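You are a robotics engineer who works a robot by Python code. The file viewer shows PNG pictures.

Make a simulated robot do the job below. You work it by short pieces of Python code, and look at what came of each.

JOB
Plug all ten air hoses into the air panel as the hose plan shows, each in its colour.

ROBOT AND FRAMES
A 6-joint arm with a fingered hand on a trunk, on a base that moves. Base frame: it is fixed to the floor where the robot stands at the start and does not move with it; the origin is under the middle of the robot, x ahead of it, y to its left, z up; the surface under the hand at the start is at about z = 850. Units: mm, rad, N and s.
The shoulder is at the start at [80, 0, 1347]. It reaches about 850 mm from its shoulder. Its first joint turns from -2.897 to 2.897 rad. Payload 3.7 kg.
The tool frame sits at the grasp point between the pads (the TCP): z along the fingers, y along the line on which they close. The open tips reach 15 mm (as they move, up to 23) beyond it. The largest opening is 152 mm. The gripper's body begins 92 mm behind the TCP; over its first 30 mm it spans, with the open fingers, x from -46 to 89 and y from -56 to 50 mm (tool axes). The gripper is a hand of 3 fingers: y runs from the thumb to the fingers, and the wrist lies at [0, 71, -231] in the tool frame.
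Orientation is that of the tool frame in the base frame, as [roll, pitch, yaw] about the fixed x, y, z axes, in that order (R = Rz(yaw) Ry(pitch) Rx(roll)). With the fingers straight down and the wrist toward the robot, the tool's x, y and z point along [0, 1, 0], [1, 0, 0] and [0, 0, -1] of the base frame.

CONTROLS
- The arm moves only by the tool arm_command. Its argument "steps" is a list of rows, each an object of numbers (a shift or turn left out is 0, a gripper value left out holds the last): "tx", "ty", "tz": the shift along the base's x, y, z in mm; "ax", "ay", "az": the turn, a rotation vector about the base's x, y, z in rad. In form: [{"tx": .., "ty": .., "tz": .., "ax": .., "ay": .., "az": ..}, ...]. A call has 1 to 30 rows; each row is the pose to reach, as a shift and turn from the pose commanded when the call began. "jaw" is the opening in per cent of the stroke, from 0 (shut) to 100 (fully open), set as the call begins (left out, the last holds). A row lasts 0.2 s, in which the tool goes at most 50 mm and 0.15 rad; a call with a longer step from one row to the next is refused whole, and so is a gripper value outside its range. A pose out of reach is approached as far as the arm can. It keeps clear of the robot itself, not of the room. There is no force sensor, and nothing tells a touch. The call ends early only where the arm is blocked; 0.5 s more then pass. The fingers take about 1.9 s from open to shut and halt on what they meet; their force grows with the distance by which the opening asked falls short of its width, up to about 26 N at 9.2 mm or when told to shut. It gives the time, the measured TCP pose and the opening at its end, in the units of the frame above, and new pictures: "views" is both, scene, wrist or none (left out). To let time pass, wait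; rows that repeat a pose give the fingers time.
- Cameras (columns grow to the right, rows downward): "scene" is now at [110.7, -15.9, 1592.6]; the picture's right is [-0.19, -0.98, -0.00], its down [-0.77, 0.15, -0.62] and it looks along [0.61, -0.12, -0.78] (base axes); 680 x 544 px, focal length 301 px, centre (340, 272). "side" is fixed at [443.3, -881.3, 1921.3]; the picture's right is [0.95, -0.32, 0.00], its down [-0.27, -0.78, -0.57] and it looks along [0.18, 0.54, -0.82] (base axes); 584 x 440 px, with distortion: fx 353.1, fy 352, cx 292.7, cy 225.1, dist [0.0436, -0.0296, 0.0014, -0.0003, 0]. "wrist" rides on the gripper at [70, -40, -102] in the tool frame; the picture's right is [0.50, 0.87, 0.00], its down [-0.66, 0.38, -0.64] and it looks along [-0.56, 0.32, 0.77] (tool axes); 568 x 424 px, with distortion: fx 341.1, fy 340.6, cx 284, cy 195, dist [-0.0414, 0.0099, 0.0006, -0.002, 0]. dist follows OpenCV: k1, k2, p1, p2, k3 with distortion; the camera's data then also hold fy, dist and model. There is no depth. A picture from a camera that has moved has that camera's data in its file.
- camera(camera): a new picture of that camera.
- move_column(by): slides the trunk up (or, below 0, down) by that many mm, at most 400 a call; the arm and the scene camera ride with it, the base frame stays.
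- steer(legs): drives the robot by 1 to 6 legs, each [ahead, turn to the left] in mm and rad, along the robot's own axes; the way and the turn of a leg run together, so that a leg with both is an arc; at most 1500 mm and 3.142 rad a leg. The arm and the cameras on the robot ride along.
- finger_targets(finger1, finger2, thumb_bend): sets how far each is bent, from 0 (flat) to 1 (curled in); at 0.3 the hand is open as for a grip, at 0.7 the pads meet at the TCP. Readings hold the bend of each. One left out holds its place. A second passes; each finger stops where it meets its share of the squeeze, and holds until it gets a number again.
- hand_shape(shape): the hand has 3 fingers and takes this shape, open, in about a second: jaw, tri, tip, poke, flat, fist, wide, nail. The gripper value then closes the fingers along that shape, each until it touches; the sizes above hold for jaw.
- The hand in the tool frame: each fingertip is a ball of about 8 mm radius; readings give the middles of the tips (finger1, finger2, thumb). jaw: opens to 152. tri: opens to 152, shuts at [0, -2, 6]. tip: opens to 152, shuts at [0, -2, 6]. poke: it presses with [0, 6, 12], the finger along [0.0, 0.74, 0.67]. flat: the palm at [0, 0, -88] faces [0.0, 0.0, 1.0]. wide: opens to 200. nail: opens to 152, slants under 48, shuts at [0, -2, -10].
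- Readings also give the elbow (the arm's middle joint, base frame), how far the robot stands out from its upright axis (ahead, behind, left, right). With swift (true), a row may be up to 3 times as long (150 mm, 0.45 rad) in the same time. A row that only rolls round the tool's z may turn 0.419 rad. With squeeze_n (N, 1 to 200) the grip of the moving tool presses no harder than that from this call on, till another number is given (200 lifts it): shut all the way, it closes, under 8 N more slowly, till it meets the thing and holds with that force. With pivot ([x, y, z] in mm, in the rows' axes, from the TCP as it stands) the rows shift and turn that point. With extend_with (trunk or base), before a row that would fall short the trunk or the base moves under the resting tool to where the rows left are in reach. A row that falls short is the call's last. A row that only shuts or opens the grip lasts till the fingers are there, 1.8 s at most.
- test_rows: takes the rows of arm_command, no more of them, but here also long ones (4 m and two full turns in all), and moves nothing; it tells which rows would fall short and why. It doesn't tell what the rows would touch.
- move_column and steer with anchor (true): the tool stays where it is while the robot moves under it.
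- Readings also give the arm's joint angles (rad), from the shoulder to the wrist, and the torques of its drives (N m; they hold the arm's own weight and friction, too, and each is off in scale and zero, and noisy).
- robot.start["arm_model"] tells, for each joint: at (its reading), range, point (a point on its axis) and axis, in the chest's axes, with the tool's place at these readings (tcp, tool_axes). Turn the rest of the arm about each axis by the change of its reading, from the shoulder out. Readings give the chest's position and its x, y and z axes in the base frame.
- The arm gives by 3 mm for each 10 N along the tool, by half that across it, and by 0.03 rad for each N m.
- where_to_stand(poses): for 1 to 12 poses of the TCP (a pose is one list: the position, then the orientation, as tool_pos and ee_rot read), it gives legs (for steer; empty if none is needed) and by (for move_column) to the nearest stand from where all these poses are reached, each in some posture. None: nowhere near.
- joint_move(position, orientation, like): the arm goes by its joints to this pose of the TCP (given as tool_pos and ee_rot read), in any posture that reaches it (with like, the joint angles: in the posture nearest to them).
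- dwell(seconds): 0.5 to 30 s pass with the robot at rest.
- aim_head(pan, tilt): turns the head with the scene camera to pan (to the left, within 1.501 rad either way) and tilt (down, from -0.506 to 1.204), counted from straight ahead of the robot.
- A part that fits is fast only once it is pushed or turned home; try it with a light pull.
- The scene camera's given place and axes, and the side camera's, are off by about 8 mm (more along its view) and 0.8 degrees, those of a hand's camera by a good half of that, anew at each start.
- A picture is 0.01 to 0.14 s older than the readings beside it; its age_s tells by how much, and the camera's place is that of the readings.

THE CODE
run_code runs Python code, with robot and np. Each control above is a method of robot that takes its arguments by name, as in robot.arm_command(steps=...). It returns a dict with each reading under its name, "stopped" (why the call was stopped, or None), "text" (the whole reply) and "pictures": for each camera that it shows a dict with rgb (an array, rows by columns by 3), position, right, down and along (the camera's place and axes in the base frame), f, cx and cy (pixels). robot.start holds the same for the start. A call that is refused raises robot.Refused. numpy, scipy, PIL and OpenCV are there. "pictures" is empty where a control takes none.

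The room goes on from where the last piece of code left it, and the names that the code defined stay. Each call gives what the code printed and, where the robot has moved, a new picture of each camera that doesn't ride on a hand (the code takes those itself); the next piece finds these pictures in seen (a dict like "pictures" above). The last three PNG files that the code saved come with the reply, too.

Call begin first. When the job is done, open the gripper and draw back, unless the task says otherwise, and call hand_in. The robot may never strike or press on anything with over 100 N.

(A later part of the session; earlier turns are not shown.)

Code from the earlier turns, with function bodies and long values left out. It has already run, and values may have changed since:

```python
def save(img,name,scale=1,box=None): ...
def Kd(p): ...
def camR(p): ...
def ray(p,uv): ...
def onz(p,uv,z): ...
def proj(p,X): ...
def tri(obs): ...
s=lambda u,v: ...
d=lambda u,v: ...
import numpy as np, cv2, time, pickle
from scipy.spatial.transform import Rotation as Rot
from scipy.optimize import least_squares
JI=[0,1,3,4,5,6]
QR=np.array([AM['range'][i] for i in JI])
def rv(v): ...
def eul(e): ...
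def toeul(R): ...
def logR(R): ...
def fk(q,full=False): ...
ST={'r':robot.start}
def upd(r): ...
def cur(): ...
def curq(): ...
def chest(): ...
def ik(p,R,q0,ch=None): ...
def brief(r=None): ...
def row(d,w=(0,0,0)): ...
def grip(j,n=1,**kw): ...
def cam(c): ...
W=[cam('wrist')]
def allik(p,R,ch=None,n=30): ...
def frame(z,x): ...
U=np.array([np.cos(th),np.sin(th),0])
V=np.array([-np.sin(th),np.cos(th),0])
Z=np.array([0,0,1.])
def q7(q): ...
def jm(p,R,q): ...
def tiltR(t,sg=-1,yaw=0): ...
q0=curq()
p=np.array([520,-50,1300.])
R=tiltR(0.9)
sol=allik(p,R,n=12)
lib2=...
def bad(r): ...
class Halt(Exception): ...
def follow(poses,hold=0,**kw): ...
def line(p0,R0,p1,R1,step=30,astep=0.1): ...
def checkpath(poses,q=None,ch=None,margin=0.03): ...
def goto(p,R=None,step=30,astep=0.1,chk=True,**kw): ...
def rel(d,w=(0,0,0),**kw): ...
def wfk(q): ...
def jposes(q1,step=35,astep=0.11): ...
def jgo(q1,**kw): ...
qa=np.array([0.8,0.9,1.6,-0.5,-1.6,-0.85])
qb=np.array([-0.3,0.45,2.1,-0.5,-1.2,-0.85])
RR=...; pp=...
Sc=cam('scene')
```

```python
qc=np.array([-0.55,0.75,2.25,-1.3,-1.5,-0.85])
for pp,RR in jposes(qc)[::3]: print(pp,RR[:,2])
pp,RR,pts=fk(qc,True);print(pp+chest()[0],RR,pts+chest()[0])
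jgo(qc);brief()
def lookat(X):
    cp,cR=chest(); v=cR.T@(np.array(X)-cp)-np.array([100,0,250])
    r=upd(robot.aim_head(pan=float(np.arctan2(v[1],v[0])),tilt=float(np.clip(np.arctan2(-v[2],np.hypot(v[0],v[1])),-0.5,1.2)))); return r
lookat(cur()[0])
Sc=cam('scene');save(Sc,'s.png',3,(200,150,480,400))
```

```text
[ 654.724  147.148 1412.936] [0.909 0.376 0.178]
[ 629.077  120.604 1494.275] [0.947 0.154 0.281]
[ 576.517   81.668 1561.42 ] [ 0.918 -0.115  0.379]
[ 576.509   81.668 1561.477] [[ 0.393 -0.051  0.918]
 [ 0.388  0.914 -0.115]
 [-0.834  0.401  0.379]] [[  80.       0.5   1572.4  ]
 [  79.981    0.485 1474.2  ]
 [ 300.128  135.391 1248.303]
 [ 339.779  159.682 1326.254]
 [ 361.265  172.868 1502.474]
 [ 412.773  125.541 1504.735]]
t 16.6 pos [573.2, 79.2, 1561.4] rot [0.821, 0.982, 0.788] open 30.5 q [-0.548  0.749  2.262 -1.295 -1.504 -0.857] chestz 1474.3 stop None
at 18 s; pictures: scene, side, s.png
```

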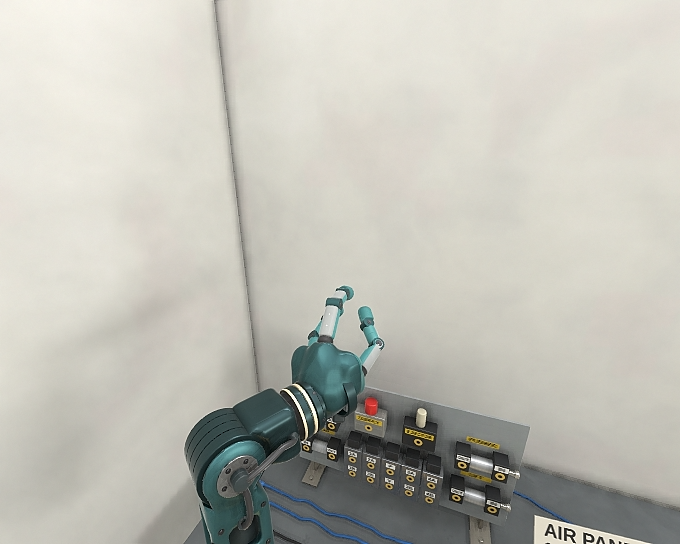

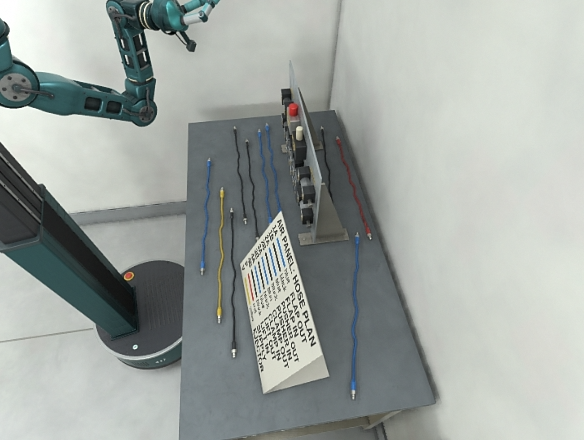

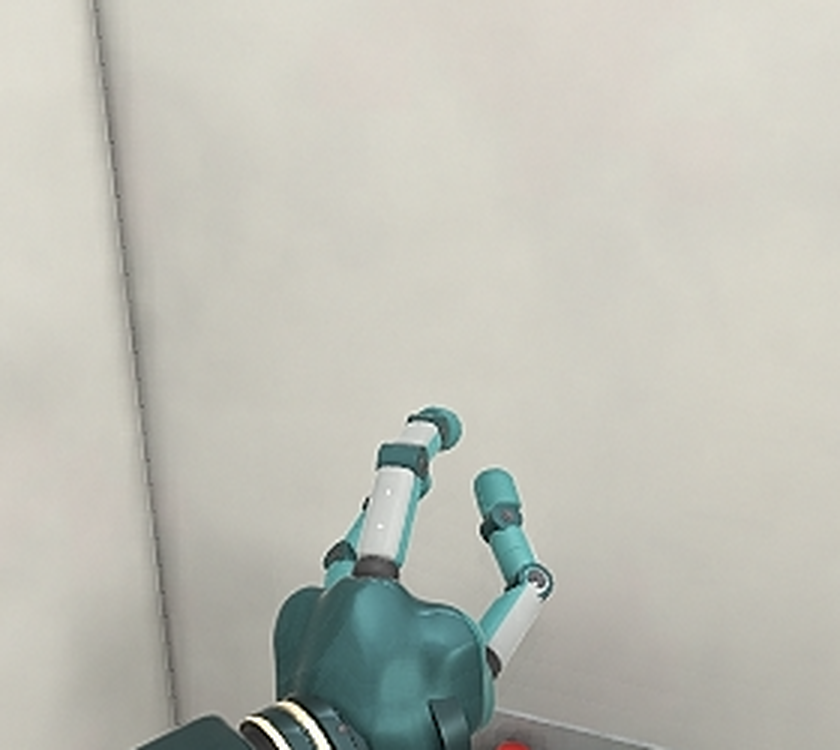

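```python
def tile(ims,nc,name,scale=1):
    ims=[i['rgb'] if isinstance(i,dict) else np.array(i) for i in ims]
    h=max(i.shape[0] for i in ims);w=max(i.shape[1] for i in ims);nr=(len(ims)+nc-1)//nc
    T=np.zeros((nr*h,nc*w,3),np.uint8)
    for k,i in enumerate(ims): T[k//nc*h:k//nc*h+i.shape[0],k%nc*w:k%nc*w+i.shape[1]]=i
    save(T,name,scale)
HS={}
for sh in ('jaw','tip','nail'):
    upd(robot.hand_shape(shape=sh))
    for j in (20,8,0):
        r=grip(j); HS[sh,j]=(cam('wrist'),cam('scene'))
        print(sh,j,r['opening'],r['bend'],r['fingertips'])
br=lambda p:(255*(p['rgb']/255.)**0.6).astype(np.uint8)
tile([br(v[0]) for v in HS.values()],3,'w.png')
tile([v[1]['rgb'][270:400,290:420] for v in HS.values()],3,'s.png',3)
```

```text
jaw 20 29.3 [0.64, 0.64, 0.62] [[17.3, 9.7, 4.9], [-16.4, 10.7, 4.1], [-0.3, -23.0, 6.2]]
jaw 8 12.4 [0.71, 0.71, 0.67] [[7.0, 3.9, 2.6], [-6.8, 3.7, 2.7], [0.0, -10.2, 3.8]]
jaw 0 0.0 [0.7, 0.7, 0.7] [[6.1, 3.5, 6.2], [-6.4, 3.1, 5.7], [0.5, -7.0, 5.8]]
tip 20 30.3 [0.66, 0.66, 0.61] [[16.2, 9.8, 3.5], [-15.2, 9.8, 4.3], [0.1, -22.3, 5.7]]
tip 8 10.7 [0.68, 0.68, 0.67] [[10.9, 5.7, 5.1], [-10.7, 5.6, 4.9], [0.2, -13.3, 6.2]]
tip 0 0.0 [0.71, 0.71, 0.7] [[6.3, 2.9, 5.8], [-5.2, 2.3, 5.7], [0.1, -6.0, 8.1]]
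nail 20 30.3 [0.68, 0.68, 0.54] [[19.9, 11.5, -10.3], [-20.0, 10.8, -10.6], [-0.6, -24.1, -8.9]]
nail 8 11.5 [0.73, 0.73, 0.59] [[10.7, 5.5, -11.0], [-12.1, 6.2, -11.0], [-0.1, -13.3, -10.6]]
nail 0 0.1 [0.76, 0.76, 0.89] [[5.9, 2.9, -10.0], [-6.4, 2.2, -9.5], [-0.1, -5.6, -10.1]]
at 35 s; pictures: scene, side, w.png, s.png
```

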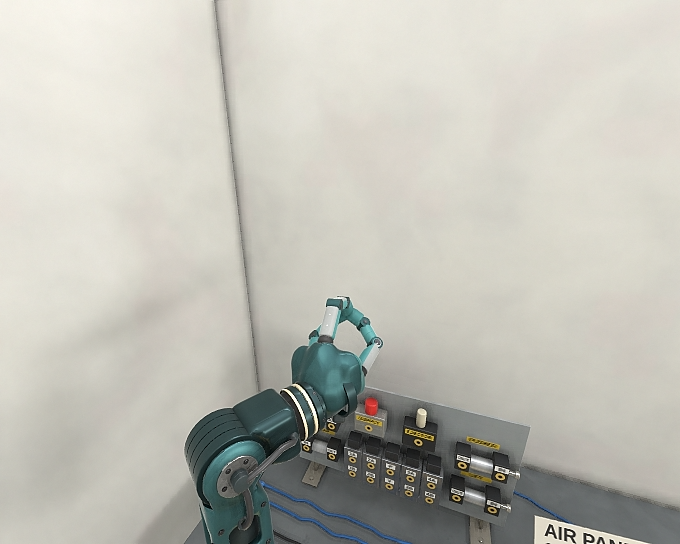

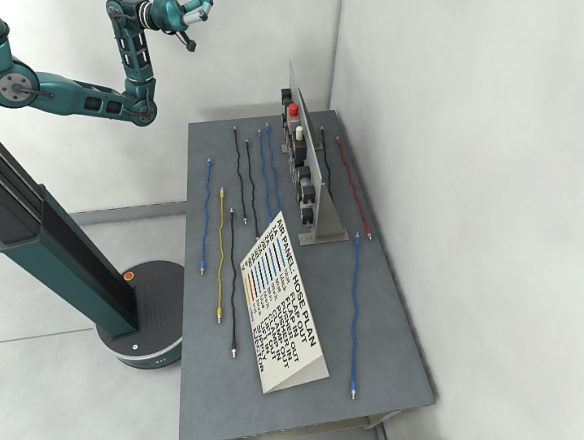

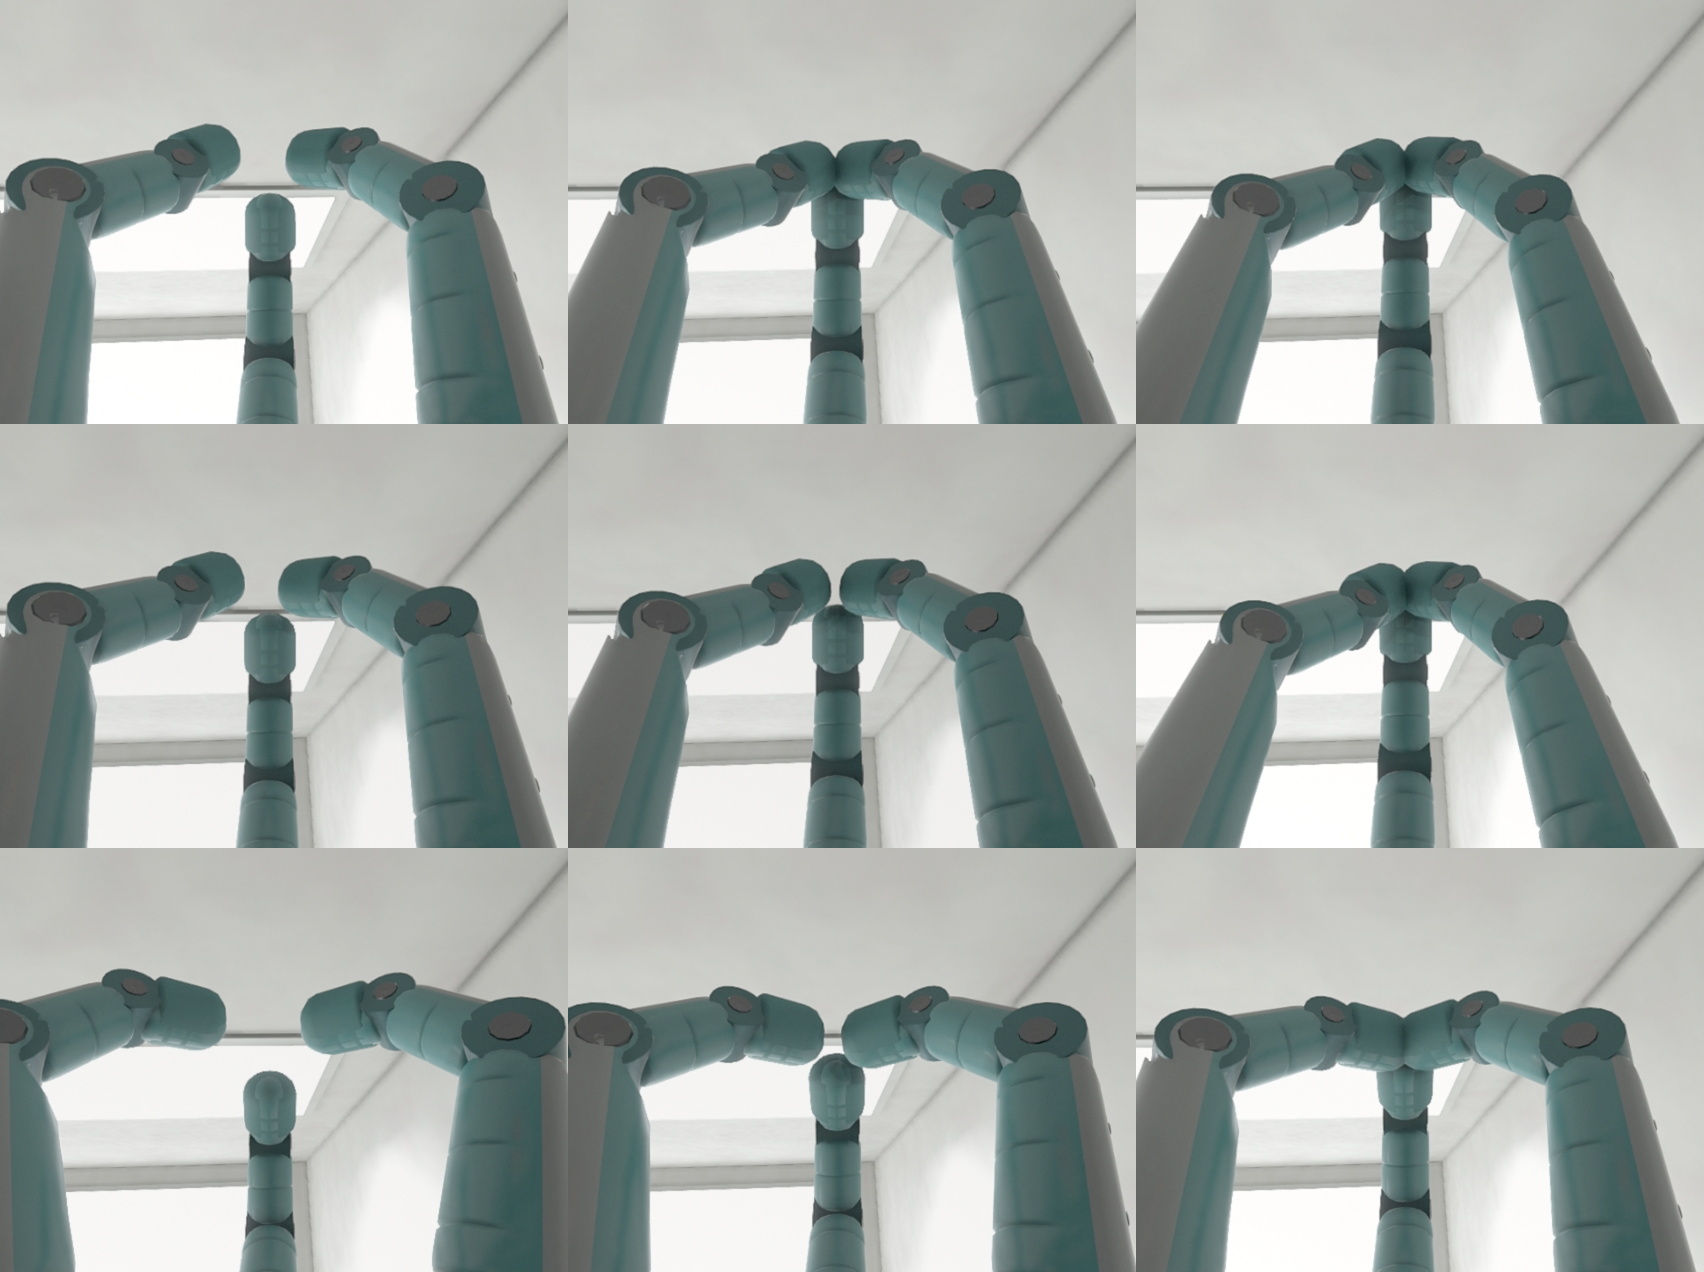

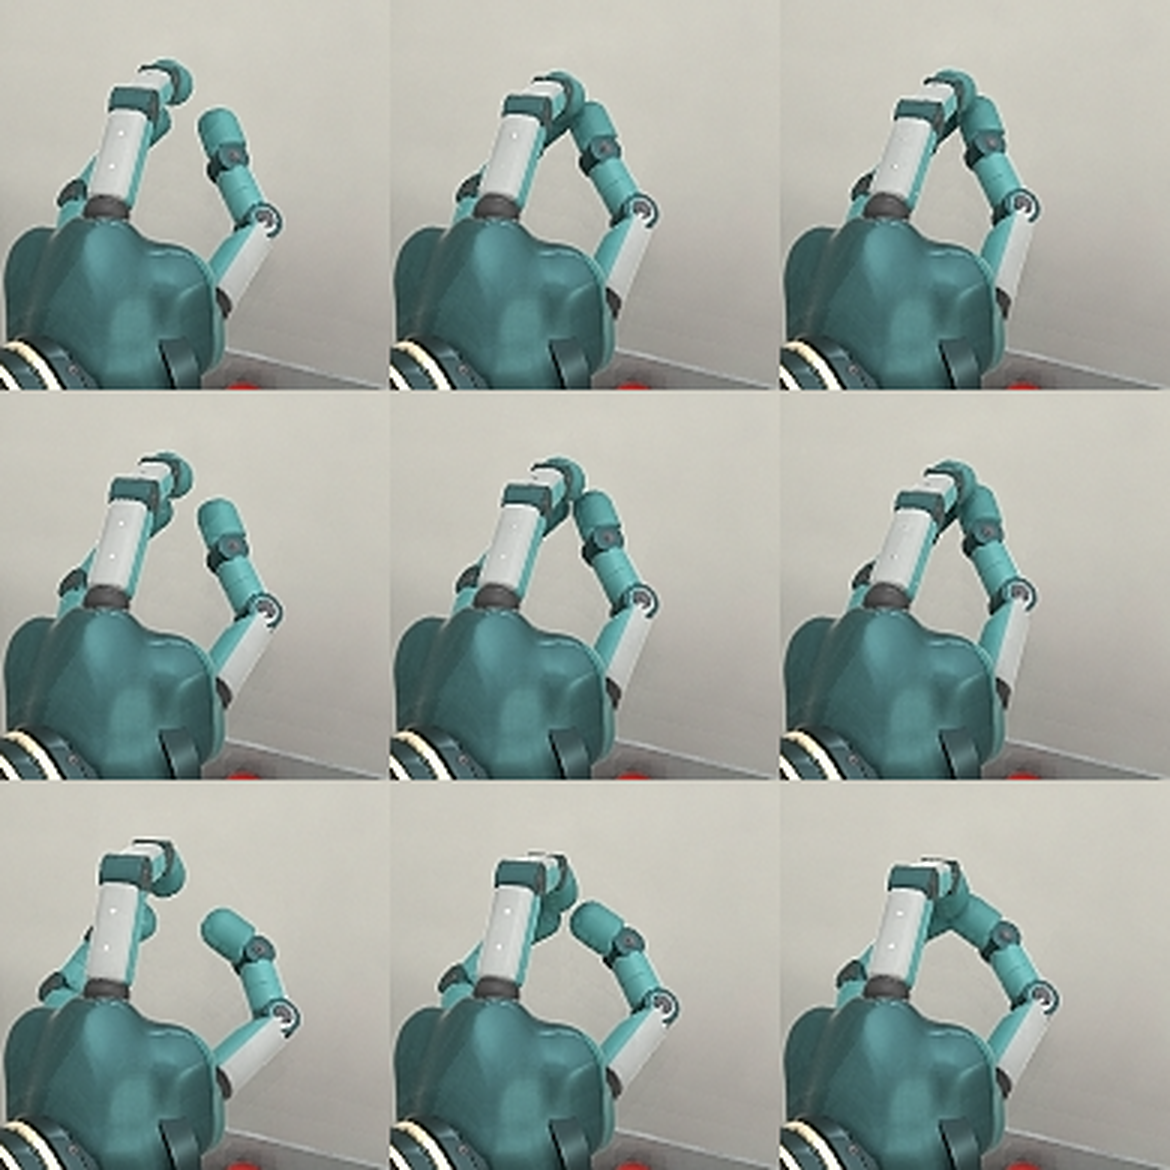

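```python
def toolcam(p):
    q=dict(p);R=p['tR'];q['position']=R.T@(p['position']-p['tp'])
    for k in('right','down','along'): q[k]=R.T@p[k]
    return q
def onplane(p,uv,n,dd):
    o,v=ray(p,uv);n=np.array(n,float);return o+v*(dd-o@n)/(v@n)
pc=toolcam(HS['tip',8][0]);print(pc['position'],camR(pc))
e1=np.array([np.cos(np.pi/6),0.5,0]);n1=np.array([0.5,-0.866,0])
for nm,uvs in {'tip8':[(980-568,617-424),(901-568,576-424)],'tip20':[(432,612-424),(345,572-424)],'nail8':[(1038-568,1028-848),(921-568,1003-848)]}.items():
    print(nm,[(round(X@e1,1),round(X[2],1)) for X in [onplane(pc,uv,n1,9) for uv in uvs]])
upd(robot.hand_shape(shape='jaw'))
upd(robot.aim_head(pan=-0.19,tilt=0.9))
# wrist camera pose in tool frame
CP=pc['position'];CR=camR(pc)
def campose(cpos,target,right):
    Rc=frame(np.array(target,float)-cpos,right); R=Rc@CR.T; return np.array(cpos,float)-R@CP,R
PC=np.array([735,-10,1030.])
for dist,el,az in [(330,0.5,0),(300,0.6,0.4),(300,0.6,-0.4)]:
    dv=rv([0,0,az])@U*np.cos(el)-Z*np.sin(el)
    for roll in np.arange(0,6.28,0.785):
        p,R=campose(PC-dv*dist,PC,rv(dv*roll)@(-V))
        sol=allik(p,R,n=5)
        if sol: print(dist,el,az,round(roll,2),p,R[:,2],sol)
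```

```text
[  69.147  -40.105 -100.938] [[ 0.501 -0.661 -0.558]
 [ 0.865  0.383  0.323]
 [ 0.    -0.645  0.764]]
tip8 [(np.float64(40.5), np.float64(-38.7)), (np.float64(23.5), np.float64(-7.7))]
tip20 [(np.float64(45.1), np.float64(-39.5)), (np.float64(27.6), np.float64(-8.5))]
nail8 [(np.float64(53.0), np.float64(-41.6)), (np.float64(29.4), np.float64(-13.9))]
330 0.5 0 0.0 [ 563.396   22.974 1130.035] [ 0.962 -0.185  0.2  ] [array([-0.017, -0.085,  1.473, -0.589,  0.813,  2.522]), array([-0.017, -0.085,  1.472,  2.553, -0.813, -0.62 ])]
330 0.5 0 0.78 [ 562.3     20.305 1128.987] [ 0.787 -0.616  0.034] [array([-0.456,  0.098,  1.287, -2.468, -1.145, -1.39 ])]
330 0.5 0 1.57 [ 560.743   19.427 1126.491] [ 0.537 -0.76  -0.366] [array([-0.564,  0.364,  1.258, -1.887, -1.625, -1.46 ])]
330 0.5 0 4.71 [ 562.279   27.304 1126.53 ] [ 0.78   0.507 -0.368] [array([ 0.348,  0.266,  1.825,  0.927, -1.96 ,  0.05 ])]
330 0.5 0 5.5 [ 563.388   25.882 1129.014] [0.959 0.281 0.033] [array([ 0.361,  0.005,  1.692,  1.471, -1.348,  0.012])]
300 0.6 0.4 0.0 [ 599.069  -39.954 1129.945] [0.995 0.059 0.086] [array([ 0.344,  0.078,  1.344,  2.22 , -1.158,  0.093])]
300 0.6 0.4 0.78 [ 598.581  -42.587 1128.444] [ 0.918 -0.366 -0.153] [array([-0.1  , -0.013,  1.578,  0.461,  0.596,  2.313]), array([-0.101, -0.013,  1.578, -2.68 , -0.597, -0.83 ])]
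300 0.6 0.4 1.57 [ 597.002  -43.398 1125.94 ] [ 0.665 -0.5   -0.555] [array([-0.307,  0.199,  1.696, -1.513, -1.113, -1.671])]
300 0.6 0.4 2.36 [ 595.256  -41.913 1123.897] [ 0.384 -0.264 -0.885] [array([-0.201,  0.509,  1.642, -1.06 , -1.734, -1.713])]
300 0.6 0.4 5.5 [ 598.175  -37.03  1129.558] [0.849 0.528 0.021] [array([ 0.546,  0.39 ,  1.113,  1.622, -1.803, -0.01 ])]
300 0.6 -0.4 0.0 [ 619.852   68.186 1129.956] [ 0.902 -0.424  0.086] [array([-0.33 ,  0.084,  1.43 ,  0.242,  0.346,  1.522])]
300 0.6 -0.4 0.78 [ 617.93    65.829 1129.539] [ 0.594 -0.804  0.022] [array([-0.55 ,  0.541,  0.632, -2.32 , -1.389, -1.677])]
300 0.6 -0.4 4.71 [ 619.26    72.197 1125.975] [ 0.802  0.218 -0.556] [array([ 0.049,  0.388,  1.805,  0.614, -1.859,  0.514])]
300 0.6 -0.4 5.5 [ 620.404   70.832 1128.475] [ 0.988  0.001 -0.154] [array([-0.008,  0.06 ,  1.821,  0.891, -0.912,  0.581])]
at 38 s; pictures: scene, side
```

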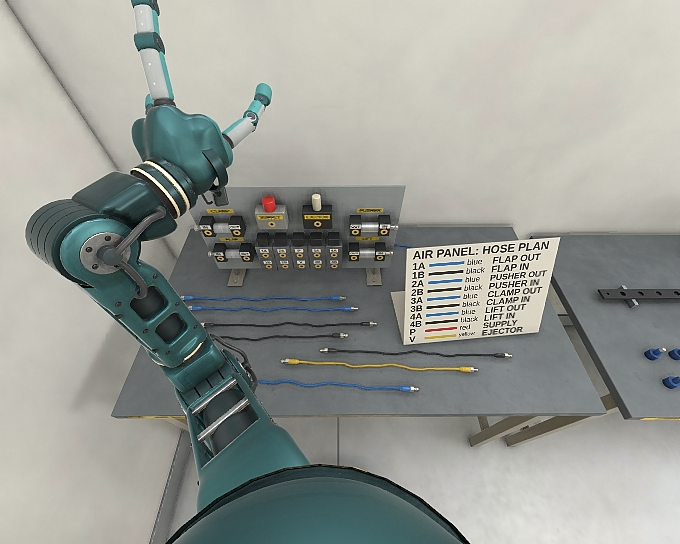

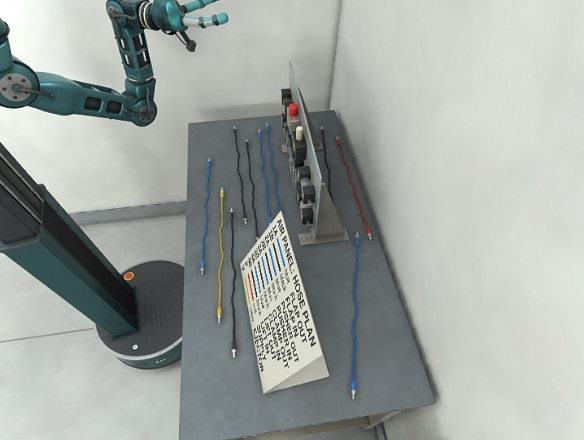

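```python
for p in W+[v[0] for v in HS.values()][:2]: 
    t=toolcam(p);print(t['position'],logR(camR(t)@CR.T))
def view(dist,el,az,roll,T,q0):
    dv=rv([0,0,az])@U*np.cos(el)-Z*np.sin(el)
    p,R=campose(T-dv*dist,T,rv(dv*roll)@(-V))
    q,e=ik(p,R,q0); return p,R,q,e
p,R,q,e=view(330,0.55,0.1,1.57,PC,np.array([-0.3,0.2,1.7,-1.5,-1.1,-1.67]));print(p,q,e)
for pp,RR in jposes(q)[::4]: print(pp)
jgo(q);brief()
PV=[cam('wrist')];save(PV[-1],'w.png',2)
```

```text
[  69.064  -40.687 -103.375] [0.002 0.003 0.001]
[  69.703  -39.708 -101.516] [-0.001  0.     0.002]
[  69.23   -40.146 -100.976] [-0. -0. -0.]
[  69.147  -40.105 -100.938] [-0. -0. -0.]
[ 563.59     1.446 1135.022] [-0.515  0.285  1.473 -1.804 -1.476 -1.57 ] 3.413182842418372e-10
[ 585.491   83.598 1538.187]
[ 617.386   85.049 1443.515]
[ 626.889   73.186 1345.406]
[ 614.755   49.951 1252.132]
[ 584.24    18.74  1170.299]
t 41.8 pos [565.6, 0.1, 1135.1] rot [-2.017, 0.163, -2.534] open 152.1 q [-0.511  0.288  1.47  -1.806 -1.471 -1.573] chestz 1474.3 stop None
at 42 s; pictures: scene, side, w.png
```

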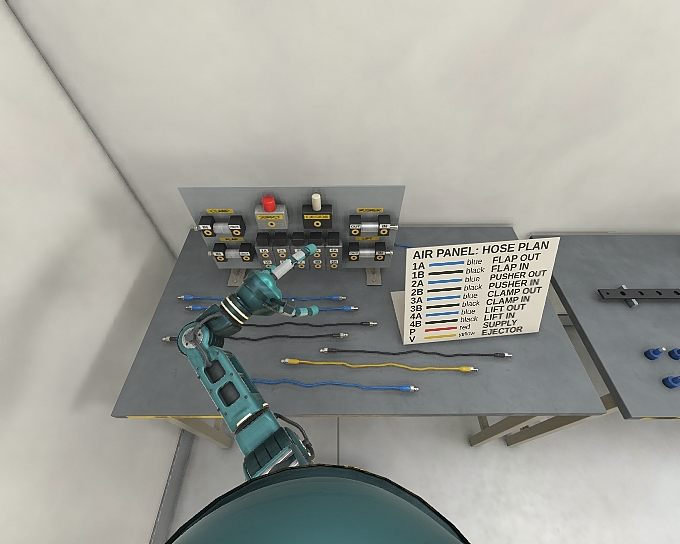

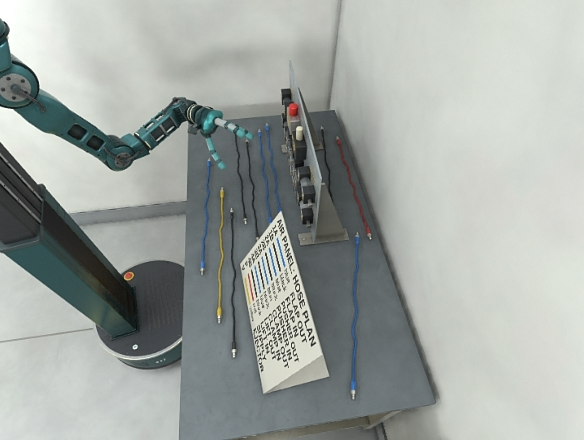

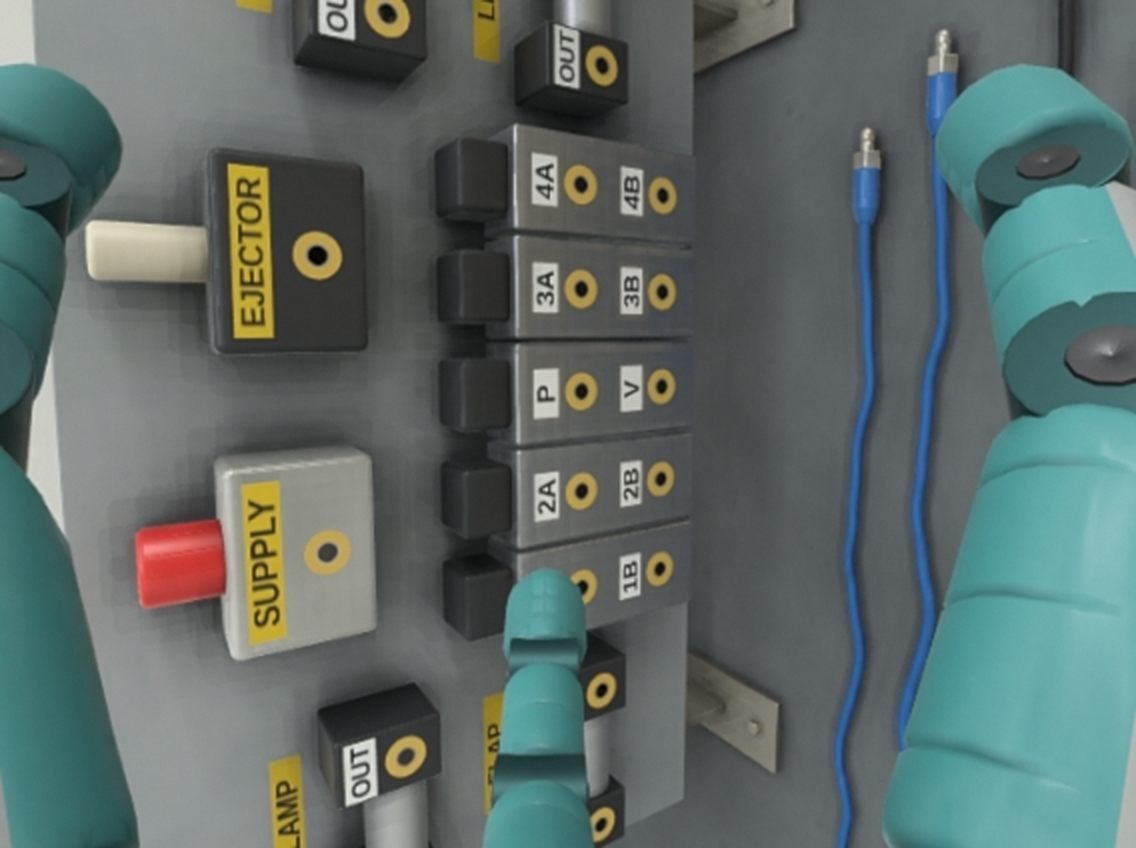

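```python
lib3=r'''
O=np.array([735,-10,0.]); TZ=850.
def ab(X):
    X=np.array(X,float)-O; return np.stack([X@U,X@V,X[...,2]],-1)
def AB(a,b,z): return O+U*a+V*b+Z*z
def boxd(P,lo,hi):
    dd=np.maximum(np.array(lo)-P,P-np.array(hi)); return np.linalg.norm(np.maximum(dd,0),axis=-1)+np.minimum(dd.max(-1),0)
OBST={'table':([-410,-840,780],[290,450,850]),'panel':([0,-310,850],[60,310,1245]),'back':([50,-260,850],[170,260,1100]),'card':([-215,-750,850],[10,-300,1135]),'wall':([290,-2000,0],[500,2000,2500])}
FD=np.array([[.866,.5,0],[-.866,.5,0],[0,-1,0]])
def handsph(opn):
    rt=7+opn*0.51; S=[]
    for e in FD:
        rp=38+opn*0.27; rd=rt+11*(1-opn/100)
        pts=[(rt,6,9),(rd,-8,10),((rd+rp)/2,-24,10),(rp,-40,11),((rp+37)/2,-64,11),(37,-88,12)]
        S+=[np.r_[e*r+[0,0,z],rr] for r,z,rr in pts]
    S+=[[0,0,-115,48],[0,20,-155,42],[70,-40,-108,20],[50,-30,-135,15]]
    return np.array(S,float)
def robsph(q,opn,ch=None):
    cp,cR=ch if ch is not None else chest()
    p,R,pts=fk(q,True); H=handsph(opn); P=H[:,:3]@R.T+p; r=list(H[:,3]); P=list(P)
    for a,b,rr in((pts[1],pts[2],65),(pts[2],pts[4],52),(pts[4],pts[5],45)):
        for t in np.linspace(0,1,6): P.append(a+(b-a)*t); r.append(rr)
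    return np.array(P)@cR.T+cp,np.array(r)
def clear(q,opn=30,ch=None,skip=0):
    P,r=robsph(q,opn,ch); A=ab(P)
    return {k:(boxd(A,*v)-r)[skip:].min() for k,v in OBST.items()}
def jsafe(q1,m=25,opn=None):
    opn=ST['r']['opening'] if opn is None else opn
    q0=curq(); c=min((min((v,k) for k,v in clear(q0+(q1-q0)*a,opn).items()) for a in np.linspace(0,1,25)))
    if c[0]<m: print('too close',c); raise Halt()
    return jgo(q1)
'''
open('lib3.py','w').write(lib3); exec(lib3)
print(clear(curq(),152))
views=[(330,0.3,0.1,1.2,0,0),(300,0.2,0.0,0.8,150,30),(300,0.5,0.5,1.57,170,0),(280,0.55,0.4,2.2,0,0),(300,0.6,-0.3,1.57,-150,0),(280,0.3,-0.3,1.3,-180,30),(300,0.8,0.0,1.8,-30,-40),(260,0.2,0.3,1.5,0,40)]
for dist,el,az,roll,b,dz in views:
    p,R,q,e=view(dist,el,az,roll,PC+V*b+Z*dz,curq())
    c=min(clear(q,152).values());print(p,q,round(e,4),round(c))
    if e<1e-3 and c>30 and np.abs(q-curq()).max()<2 and (q-QR[:,0]).min()>.05 and (QR[:,1]-q).min()>.05 and q[2]>.5 and q[4]<-0.3:
        jsafe(q); upd(robot.dwell(seconds=0.5)); PV.append(cam('wrist'))
tile(PV,3,'w.png')
```

```text
{'table': np.float64(225.31930820125262), 'panel': np.float64(114.1923591714445), 'back': np.float64(164.36703106484885), 'card': np.float64(230.8259849716594), 'wall': np.float64(404.1923591714445)}
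[ 543.505    3.475 1090.748] [-0.507  0.21   1.009 -2.287 -1.6   -1.042] 0.0 123
[ 598.448  166.059 1096.754] [-0.686  0.619  0.235 -2.529 -1.822 -1.147] 0.1973 116
[ 624.64   107.235 1111.217] [-0.599  0.394  1.306 -1.67  -1.319 -1.36 ] 0.0 87
[ 607.841  -39.799 1106.509] [-0.241  0.433  1.599 -1.152 -1.554 -1.616] 0.0 58
[ 580.388  -94.428 1127.279] [-0.306  0.449  1.094 -1.923 -1.548 -1.534] 0.0 68
[ 572.055 -122.245 1106.047] [-0.218  0.494  0.592 -2.255 -1.755 -1.016] 0.0 65
[ 610.73   -20.623 1112.236] [-0.389  0.588  1.112 -1.563 -1.592 -1.656] 0.0 60
[ 607.527  -28.116 1096.097] [-0.352  0.253  1.113 -2.136 -1.381 -0.785] 0.0 75
at 58 s; pictures: scene, side, w.png
```

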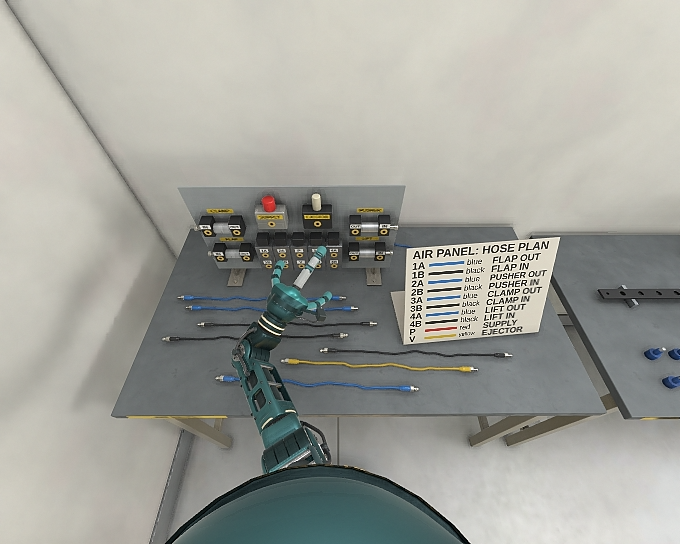

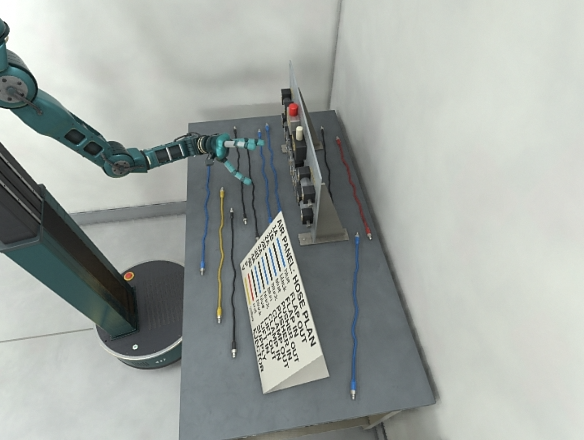

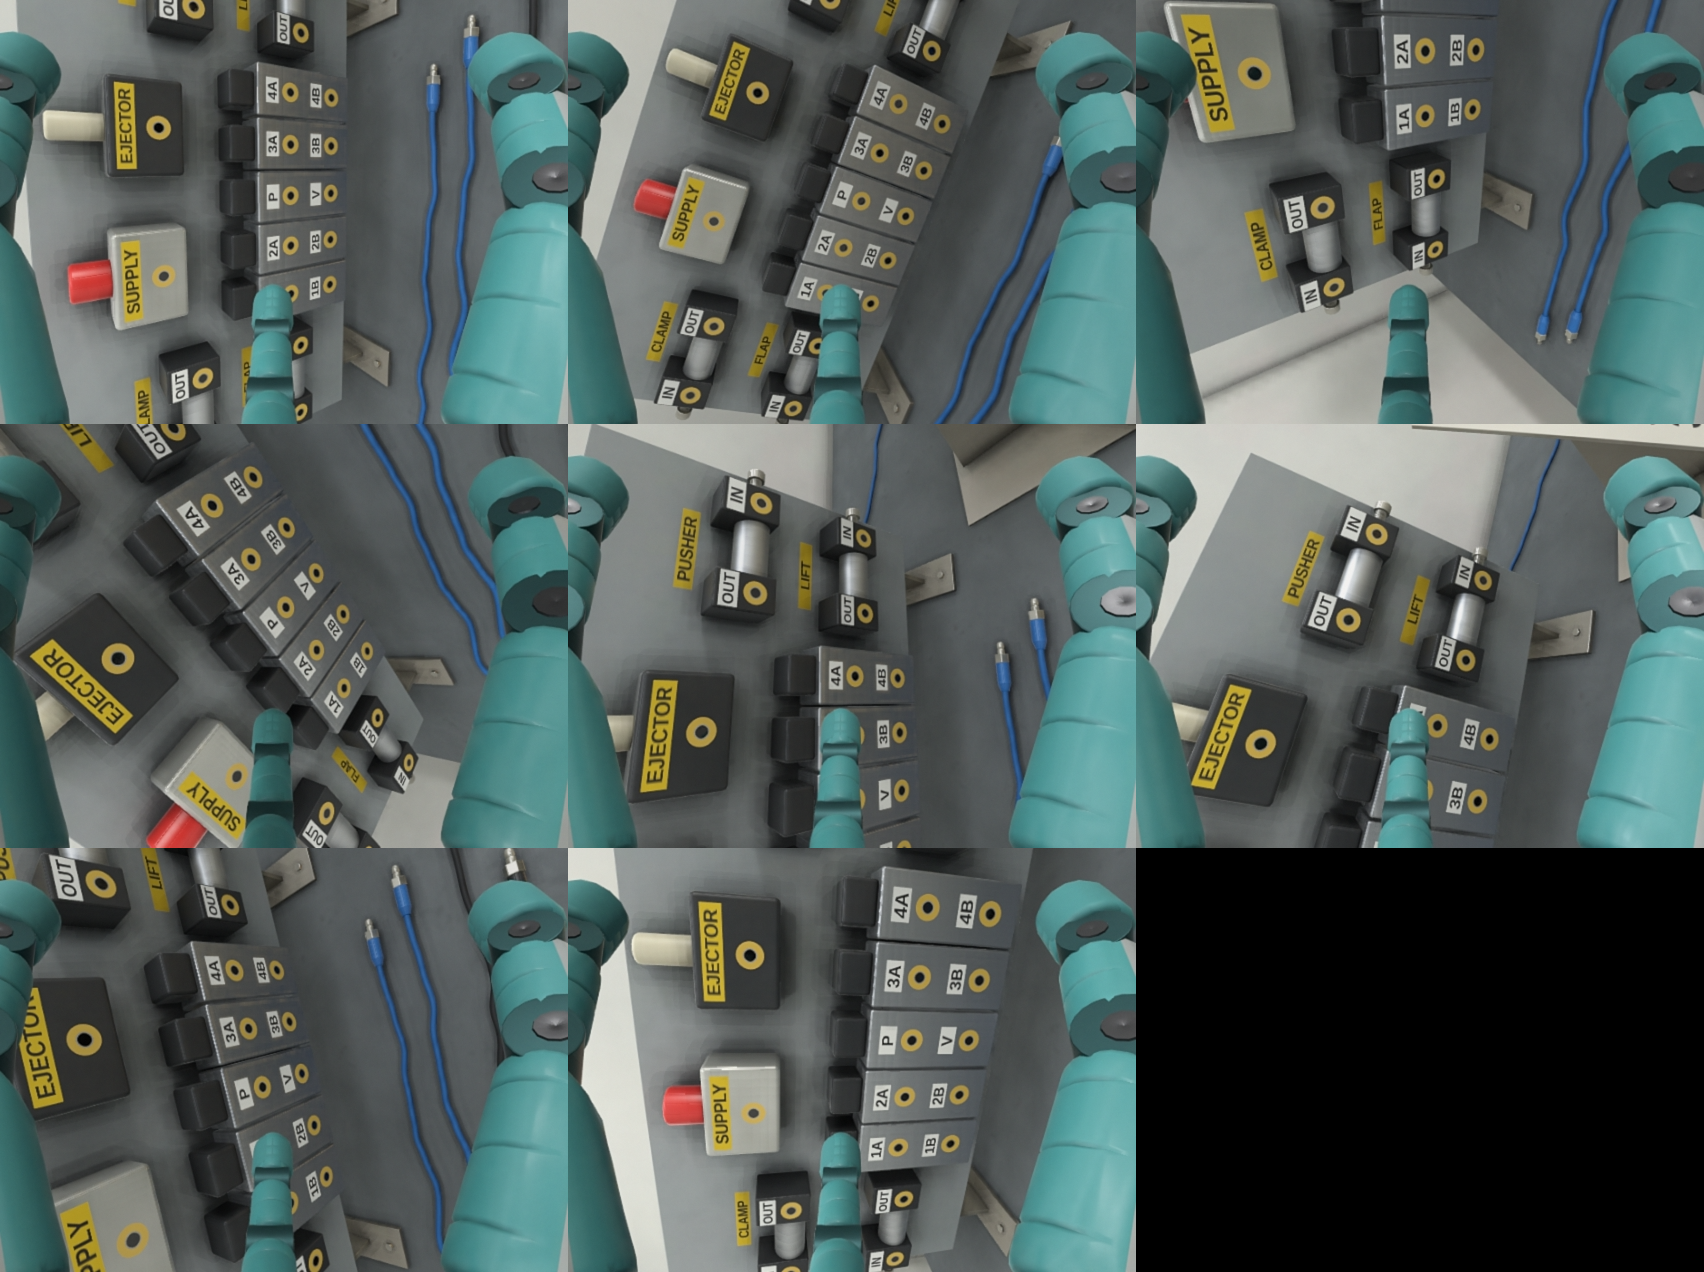

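```python
lib4=r'''
def rings(p,S=4,th=0.2):
    im=cv2.resize(p['rgb'].astype(np.float32),None,fx=S,fy=S,interpolation=cv2.INTER_CUBIC)
    yl=(im[...,0]*0.6+im[...,1]*0.4-im[...,2])
    m=((yl>th*130)&(im[...,0]>im[...,1])).astype(np.uint8)
    cs,h=cv2.findContours(m,cv2.RETR_CCOMP,cv2.CHAIN_APPROX_NONE); out=[]
    for i,c in enumerate(cs):
        if h[0][i][3]!=-1 or len(c)<12*S: continue
        (x,y),(a,b),an=cv2.fitEllipse(c); A=cv2.contourArea(c)
        if A<=0 or max(a,b)/max(min(a,b),1)>2.6: continue
        P=(c[:,0,:]-[x,y])@np.array([[np.cos(np.radians(an)),-np.sin(np.radians(an))],[np.sin(np.radians(an)),np.cos(np.radians(an))]])
        e=np.sqrt((P[:,0]/a*2)**2+(P[:,1]/b*2)**2)-1
        if e.std()>0.035: continue
        ci=yl[int(np.clip(y,0,m.shape[0]-1)),int(np.clip(x,0,m.shape[1]-1))]
        if ci>0.75*np.percentile(yl[c[:,0,1].min():c[:,0,1].max(),c[:,0,0].min():c[:,0,0].max()],80): continue
        out.append(((x+.5)/S-.5,(y+.5)/S-.5,a/S,b/S))
    return np.array(out).reshape(-1,4)
'''
open('lib4.py','w').write(lib4); exec(lib4)
for p in PV: p['rings']=rings(p)
print([len(p['rings']) for p in PV])
man={'4A':[(0,290,92),(7,359,60)],'4B':[(0,331,98),(7,422,66)],'3A':[(0,290,144),(7,351,129)],'3B':[(0,331,146),(7,411,132)],'P':[(0,290,195),(7,343,192)],'V':[(0,330,193),(7,400,192)],'2A':[(0,290,245),(7,336,248)],'2B':[(0,330,239),(7,391,247)],'1A':[(2,290,114),(7,330,299)],'1B':[(0,330,284),(7,382,295)],
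'EJ':[(0,158,128),(7,182,107)],'SU':[(0,163,276),(7,185,265)],'CO':[(0,203,378),(2,187,207)],'CI':[(1,123,395),(2,198,288)],'FO':[(0,300,345),(2,300,179)],'FI':[(1,226,408),(2,298,250)],
'PO':[(4,187,169),(6,101,36)],'PI':[(4,193,79),(5,241,110)],'LO':[(4,297,189),(0,301,33)],'LI':[(4,295,115),(5,347,157)]}
PORT={k:tri([(PV[i],(u,v)) for i,u,v in o])[0] for k,o in man.items()}
for k in PORT: print(k,ab(PORT[k]))
```

```text
[14, 15, 9, 15, 9, 8, 13, 15]
4A [  14.289 -101.622 1015.917]
4B [  17.511 -102.364  960.365]
3A [  13.123  -49.704 1016.322]
3B [ 13.609 -49.797 962.801]
P [   9.804    1.653 1018.046]
V [ 11.109   1.58  965.183]
2A [   9.655   52.808 1017.961]
2B [  7.221  51.88  967.108]
1A [   6.377  102.781 1018.512]
1B [  7.236 102.339 966.717]
EJ [  12.763  -58.611 1144.54 ]
SU [   7.502   63.615 1144.392]
CO [  11.414  166.235 1112.061]
CI [  11.205  248.955 1112.017]
FO [ 19.636 169.79  998.672]
FI [ 18.448 252.897 999.431]
PO [   4.458 -156.971 1117.385]
PI [  19.858 -243.457 1111.731]
LO [   3.759 -157.895 1011.227]
LI [  26.312 -246.624  995.657]
at 58 s; pictures: none, as the robot has not moved
```

```python
def okq(q,e,m=0.06): return e<1e-3 and (q-QR[:,0]).min()>m and (QR[:,1]-q).min()>m and q[2]>.5
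PC=AB(12,0,1040)
views=[(330,0.6,0.3,2.2,0,0),(330,0.7,0.2,2.9,0,0),(330,0.7,0.0,3.6,0,0),(320,0.7,-0.3,4.3,0,0),(330,0.55,-0.4,4.9,60,0),(330,0.5,-0.2,5.3,-60,0),(300,0.4,-0.5,5.3,130,0),(330,0.3,0.0,5.6,0,0)]
q=np.array([-0.2,0.5,1.64,-1.06,-1.73,-1.7]);QS=[]
for dist,el,az,roll,b,dz in views:
    dv=rv([0,0,az])@U*np.cos(el)-Z*np.sin(el)
    T=PC+V*b; p,R=campose(T-dv*dist,T,rv(dv*roll)@(-V))
    sol=[s_ for s_ in allik(p,R,n=8) if s_[4]<-0.3]
    print(roll,p,sol,[round(min(clear(s_,152).values())) for s_ in sol]); QS.append(sol)
```

```text
2.2 [ 580.313  -33.438 1151.272] [array([-0.294,  0.472,  1.708, -1.256, -1.715, -1.77 ])] [81]
2.9 [ 590.254  -14.251 1166.635] [] []
3.6 [ 593.656   19.018 1166.945] [] []
4.3 [ 617.944   60.204 1161.508] [] []
4.9 [ 617.7    145.498 1145.145] [array([-0.147,  0.292,  1.902,  0.55 , -1.567,  0.7  ])] [104]
5.3 [ 574.242   -1.108 1138.195] [array([ 0.383,  0.045,  1.856,  1.18 , -1.414,  0.185])] [124]
5.3 [ 652.463  218.326 1108.1  ] [array([-0.451,  0.245,  1.493,  0.268, -0.568,  0.933])] [102]
5.6 [ 559.308   26.346 1102.482] [array([ 0.337,  0.019,  1.38 ,  1.727, -1.299, -0.484])] [128]
at 58 s; pictures: none, as the robot has not moved
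```

```python
def snap(L=PV):
    upd(robot.dwell(seconds=0.5)); p=cam('wrist'); p['rings']=rings(p); L.append(p); return p
jsafe(QS[0][0]);snap()
jsafe(np.array([-0.2,0.4,2.15,-0.3,-1.4,-0.5]))
for i in (4,6,5,7):
    jsafe(QS[i][0]);snap();brief()
tile(PV[8:],3,'w.png')
def bundle(PV,PORT,src='cam',he0=np.zeros(6),gate=14,sp=0.8,sr=0.002):
    names=list(PORT); obs=[]; base=[]
    for i,p in enumerate(PV):
        if src=='cam': Rt=camR(p)@CR0.T; pt=p['position']-Rt@CP0
        elif src=='tool': Rt,pt=p['tR'],p['tp']
        else:
            st=p['st'];a,b=fk(np.array(st['joint angles'])[JI]);cR=np.array(st['chest axes']).T;pt=cR@a+st['chest position'];Rt=cR@b
        base.append((pt,Rt))
        pp=dict(p);Rc=Rt@CR0@rv(he0[3:]);pp.update(position=pt+Rt@(CP0+he0[:3]),right=Rc[:,0],down=Rc[:,1],along=Rc[:,2])
        uv=proj(pp,[PORT[k] for k in names]);K,dd=Kd(p)
        for g in p['rings']:
            ds=np.linalg.norm(uv-g[:2],axis=1);j=ds.argmin()
            if ds[j]<gate: obs.append((i,j,*cv2.undistortPoints(g[:2].reshape(1,1,2),K,dd).ravel()))
    obs=np.array(obs);I=obs[:,0].astype(int);J=obs[:,1].astype(int);n=len(PV)
    bp=np.array([b[0] for b in base]);bR=np.array([b[1] for b in base])
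    def f(x):
        he=x[:6];X=x[6:66].reshape(-1,3);D=x[66:].reshape(-1,6)
        Rt=Rot.from_rotvec(D[:,3:]).as_matrix()@bR;pt=bp+D[:,:3]
        Rc=Rt@CR0@rv(he[3:]);pc=pt+Rt@(CP0+he[:3])
        Xc=np.einsum('nij,ni->nj',Rc[I],X[J]-pc[I])
        return np.r_[((Xc[:,:2]/Xc[:,2:]-obs[:,2:])*341/0.25).ravel(),(D[:,:3]/sp).ravel(),(D[:,3:]/sr).ravel(),he[:3]/5,he[3:]/0.01]
    x0=np.r_[he0,np.array([PORT[k] for k in names]).ravel(),np.zeros(6*n)]
    s_=least_squares(f,x0,loss='soft_l1',x_scale='jac');x=s_.x
    print(src,'n',len(obs),'rms px',np.sqrt(np.mean(s_.fun[:2*len(obs)]**2))*.25,'he',x[:3],x[3:6]*1000,'pose dev',x[66:].reshape(-1,6).std(0)*[1,1,1,1e3,1e3,1e3])
    return x[:6],dict(zip(names,x[6:66].reshape(-1,3))),x[66:].reshape(-1,6)
CP0=np.array([70,-40,-102.]);CR0=Rot.from_matrix(np.array([camR(toolcam(p)) for p in PV])).mean().as_matrix();print(CR0,np.mean([toolcam(p)['position'] for p in PV],0),np.std([toolcam(p)['position'] for p in PV],0))
for src in('tool','fk','cam'):
    he,P2,D=bundle(PV,PORT,src); he,P2,D=bundle(PV,P2,src,he,8)
for k in P2: print(k,ab(P2[k]))
print(D*[1,1,1,1e3,1e3,1e3])
```

```text
t 69.3 pos [618.0, 145.2, 1144.8] rot [2.191, -0.775, 1.308] open 152.1 q [-0.147  0.295  1.902  0.55  -1.571  0.696] chestz 1474.0 stop None
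t 71.6 pos [651.6, 219.2, 1108.3] rot [1.729, -1.062, 1.387] open 152.1 q [-0.456  0.243  1.497  0.262 -0.565  0.942] chestz 1474.0 stop None
t 74.8 pos [574.7, -1.7, 1138.7] rot [1.836, -1.193, 1.54] open 152.1 q [ 0.379  0.045  1.861  1.178 -1.41   0.19 ] chestz 1474.0 stop None
t 76.7 pos [558.8, 27.4, 1100.9] rot [0.53, -1.279, 2.84] open 152.1 q [ 0.333  0.017  1.389  1.719 -1.295 -0.475] chestz 1474.0 stop None
[[ 0.5   -0.662 -0.558]
 [ 0.866  0.383  0.322]
 [ 0.    -0.644  0.765]] [  69.247  -39.907 -102.345] [0.696 0.981 0.928]
tool n 123 rms px 0.04197126457018205 he [2.006 3.822 2.52 ] [-6.324 11.224  2.925] pose dev [0.385 0.428 0.43  0.643 0.406 0.427]
tool n 177 rms px 0.04496702677564771 he [2.556 3.519 2.68 ] [-7.73  11.37   3.532] pose dev [0.43  0.436 0.505 0.68  0.338 0.586]
fk n 127 rms px 0.03873500685080706 he [1.23  4.322 3.468] [-7.64  10.975  4.53 ] pose dev [0.264 0.622 0.28  0.29  0.643 0.58 ]
fk n 177 rms px 0.041738809074600744 he [1.221 4.16  3.499] [-7.773 11.245  4.997] pose dev [0.267 0.627 0.293 0.432 0.616 0.67 ]
cam n 122 rms px 0.04289347103635207 he [2.019 4.435 3.516] [-7.338 10.493  4.154] pose dev [0.483 0.296 0.357 0.513 0.414 0.478]
cam n 177 rms px 0.04434369297901373 he [2.118 4.132 3.611] [-8.022 11.093  5.076] pose dev [0.536 0.32  0.555 0.558 0.511 0.491]
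4A [  11.239 -100.82  1008.451]
4B [  11.192 -100.791  955.763]
3A [  10.962  -49.07  1008.545]
3B [ 10.957 -49.036 955.83 ]
P [  10.742    2.687 1008.558]
V [ 10.702   2.731 955.876]
2A [  10.472   54.415 1008.619]
2B [ 10.525  54.459 955.861]
1A [  10.25   106.14  1008.663]
1B [ 10.263 106.18  955.912]
EJ [  10.85   -59.016 1135.938]
SU [  10.398   64.308 1136.002]
CO [  10.     166.759 1105.199]
CI [   9.66   246.37  1105.256]
FO [ 10.037 166.827 995.709]
FI [  9.724 246.445 995.752]
PO [  11.279 -161.449 1105.037]
PI [  11.4   -240.938 1105.068]
LO [  11.304 -161.47   995.609]
LI [  11.809 -241.213  995.487]
[[-0.042  0.328  0.092  0.596 -0.515  0.434]
 [ 0.67   0.374 -0.158 -0.273  0.247  0.409]
 [-0.467 -0.412  0.543 -0.144  0.359 -0.327]
 [-0.767  0.528  0.387  0.514 -0.108 -0.491]
 [-0.339 -0.023 -0.038 -0.299  0.637 -0.047]
 [ 1.276 -0.185  0.113 -0.457 -0.536 -0.983]
 [-0.065  0.274 -0.988  0.684  0.222  1.098]
 [ 0.121 -0.364 -0.136  0.181  0.016 -0.067]
 [-0.039 -0.335  0.167 -0.116 -0.547 -0.022]
 [-0.27   0.304 -0.309 -0.338  1.073  0.245]
 [ 0.677  0.1   -0.736 -0.999  0.18   0.073]
 [ 0.206 -0.175 -0.076  0.254 -0.427 -0.422]
 [-0.398 -0.38   1.363  1.18  -0.726  0.06 ]]
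at 77 s; pictures: scene, side, w.png
```

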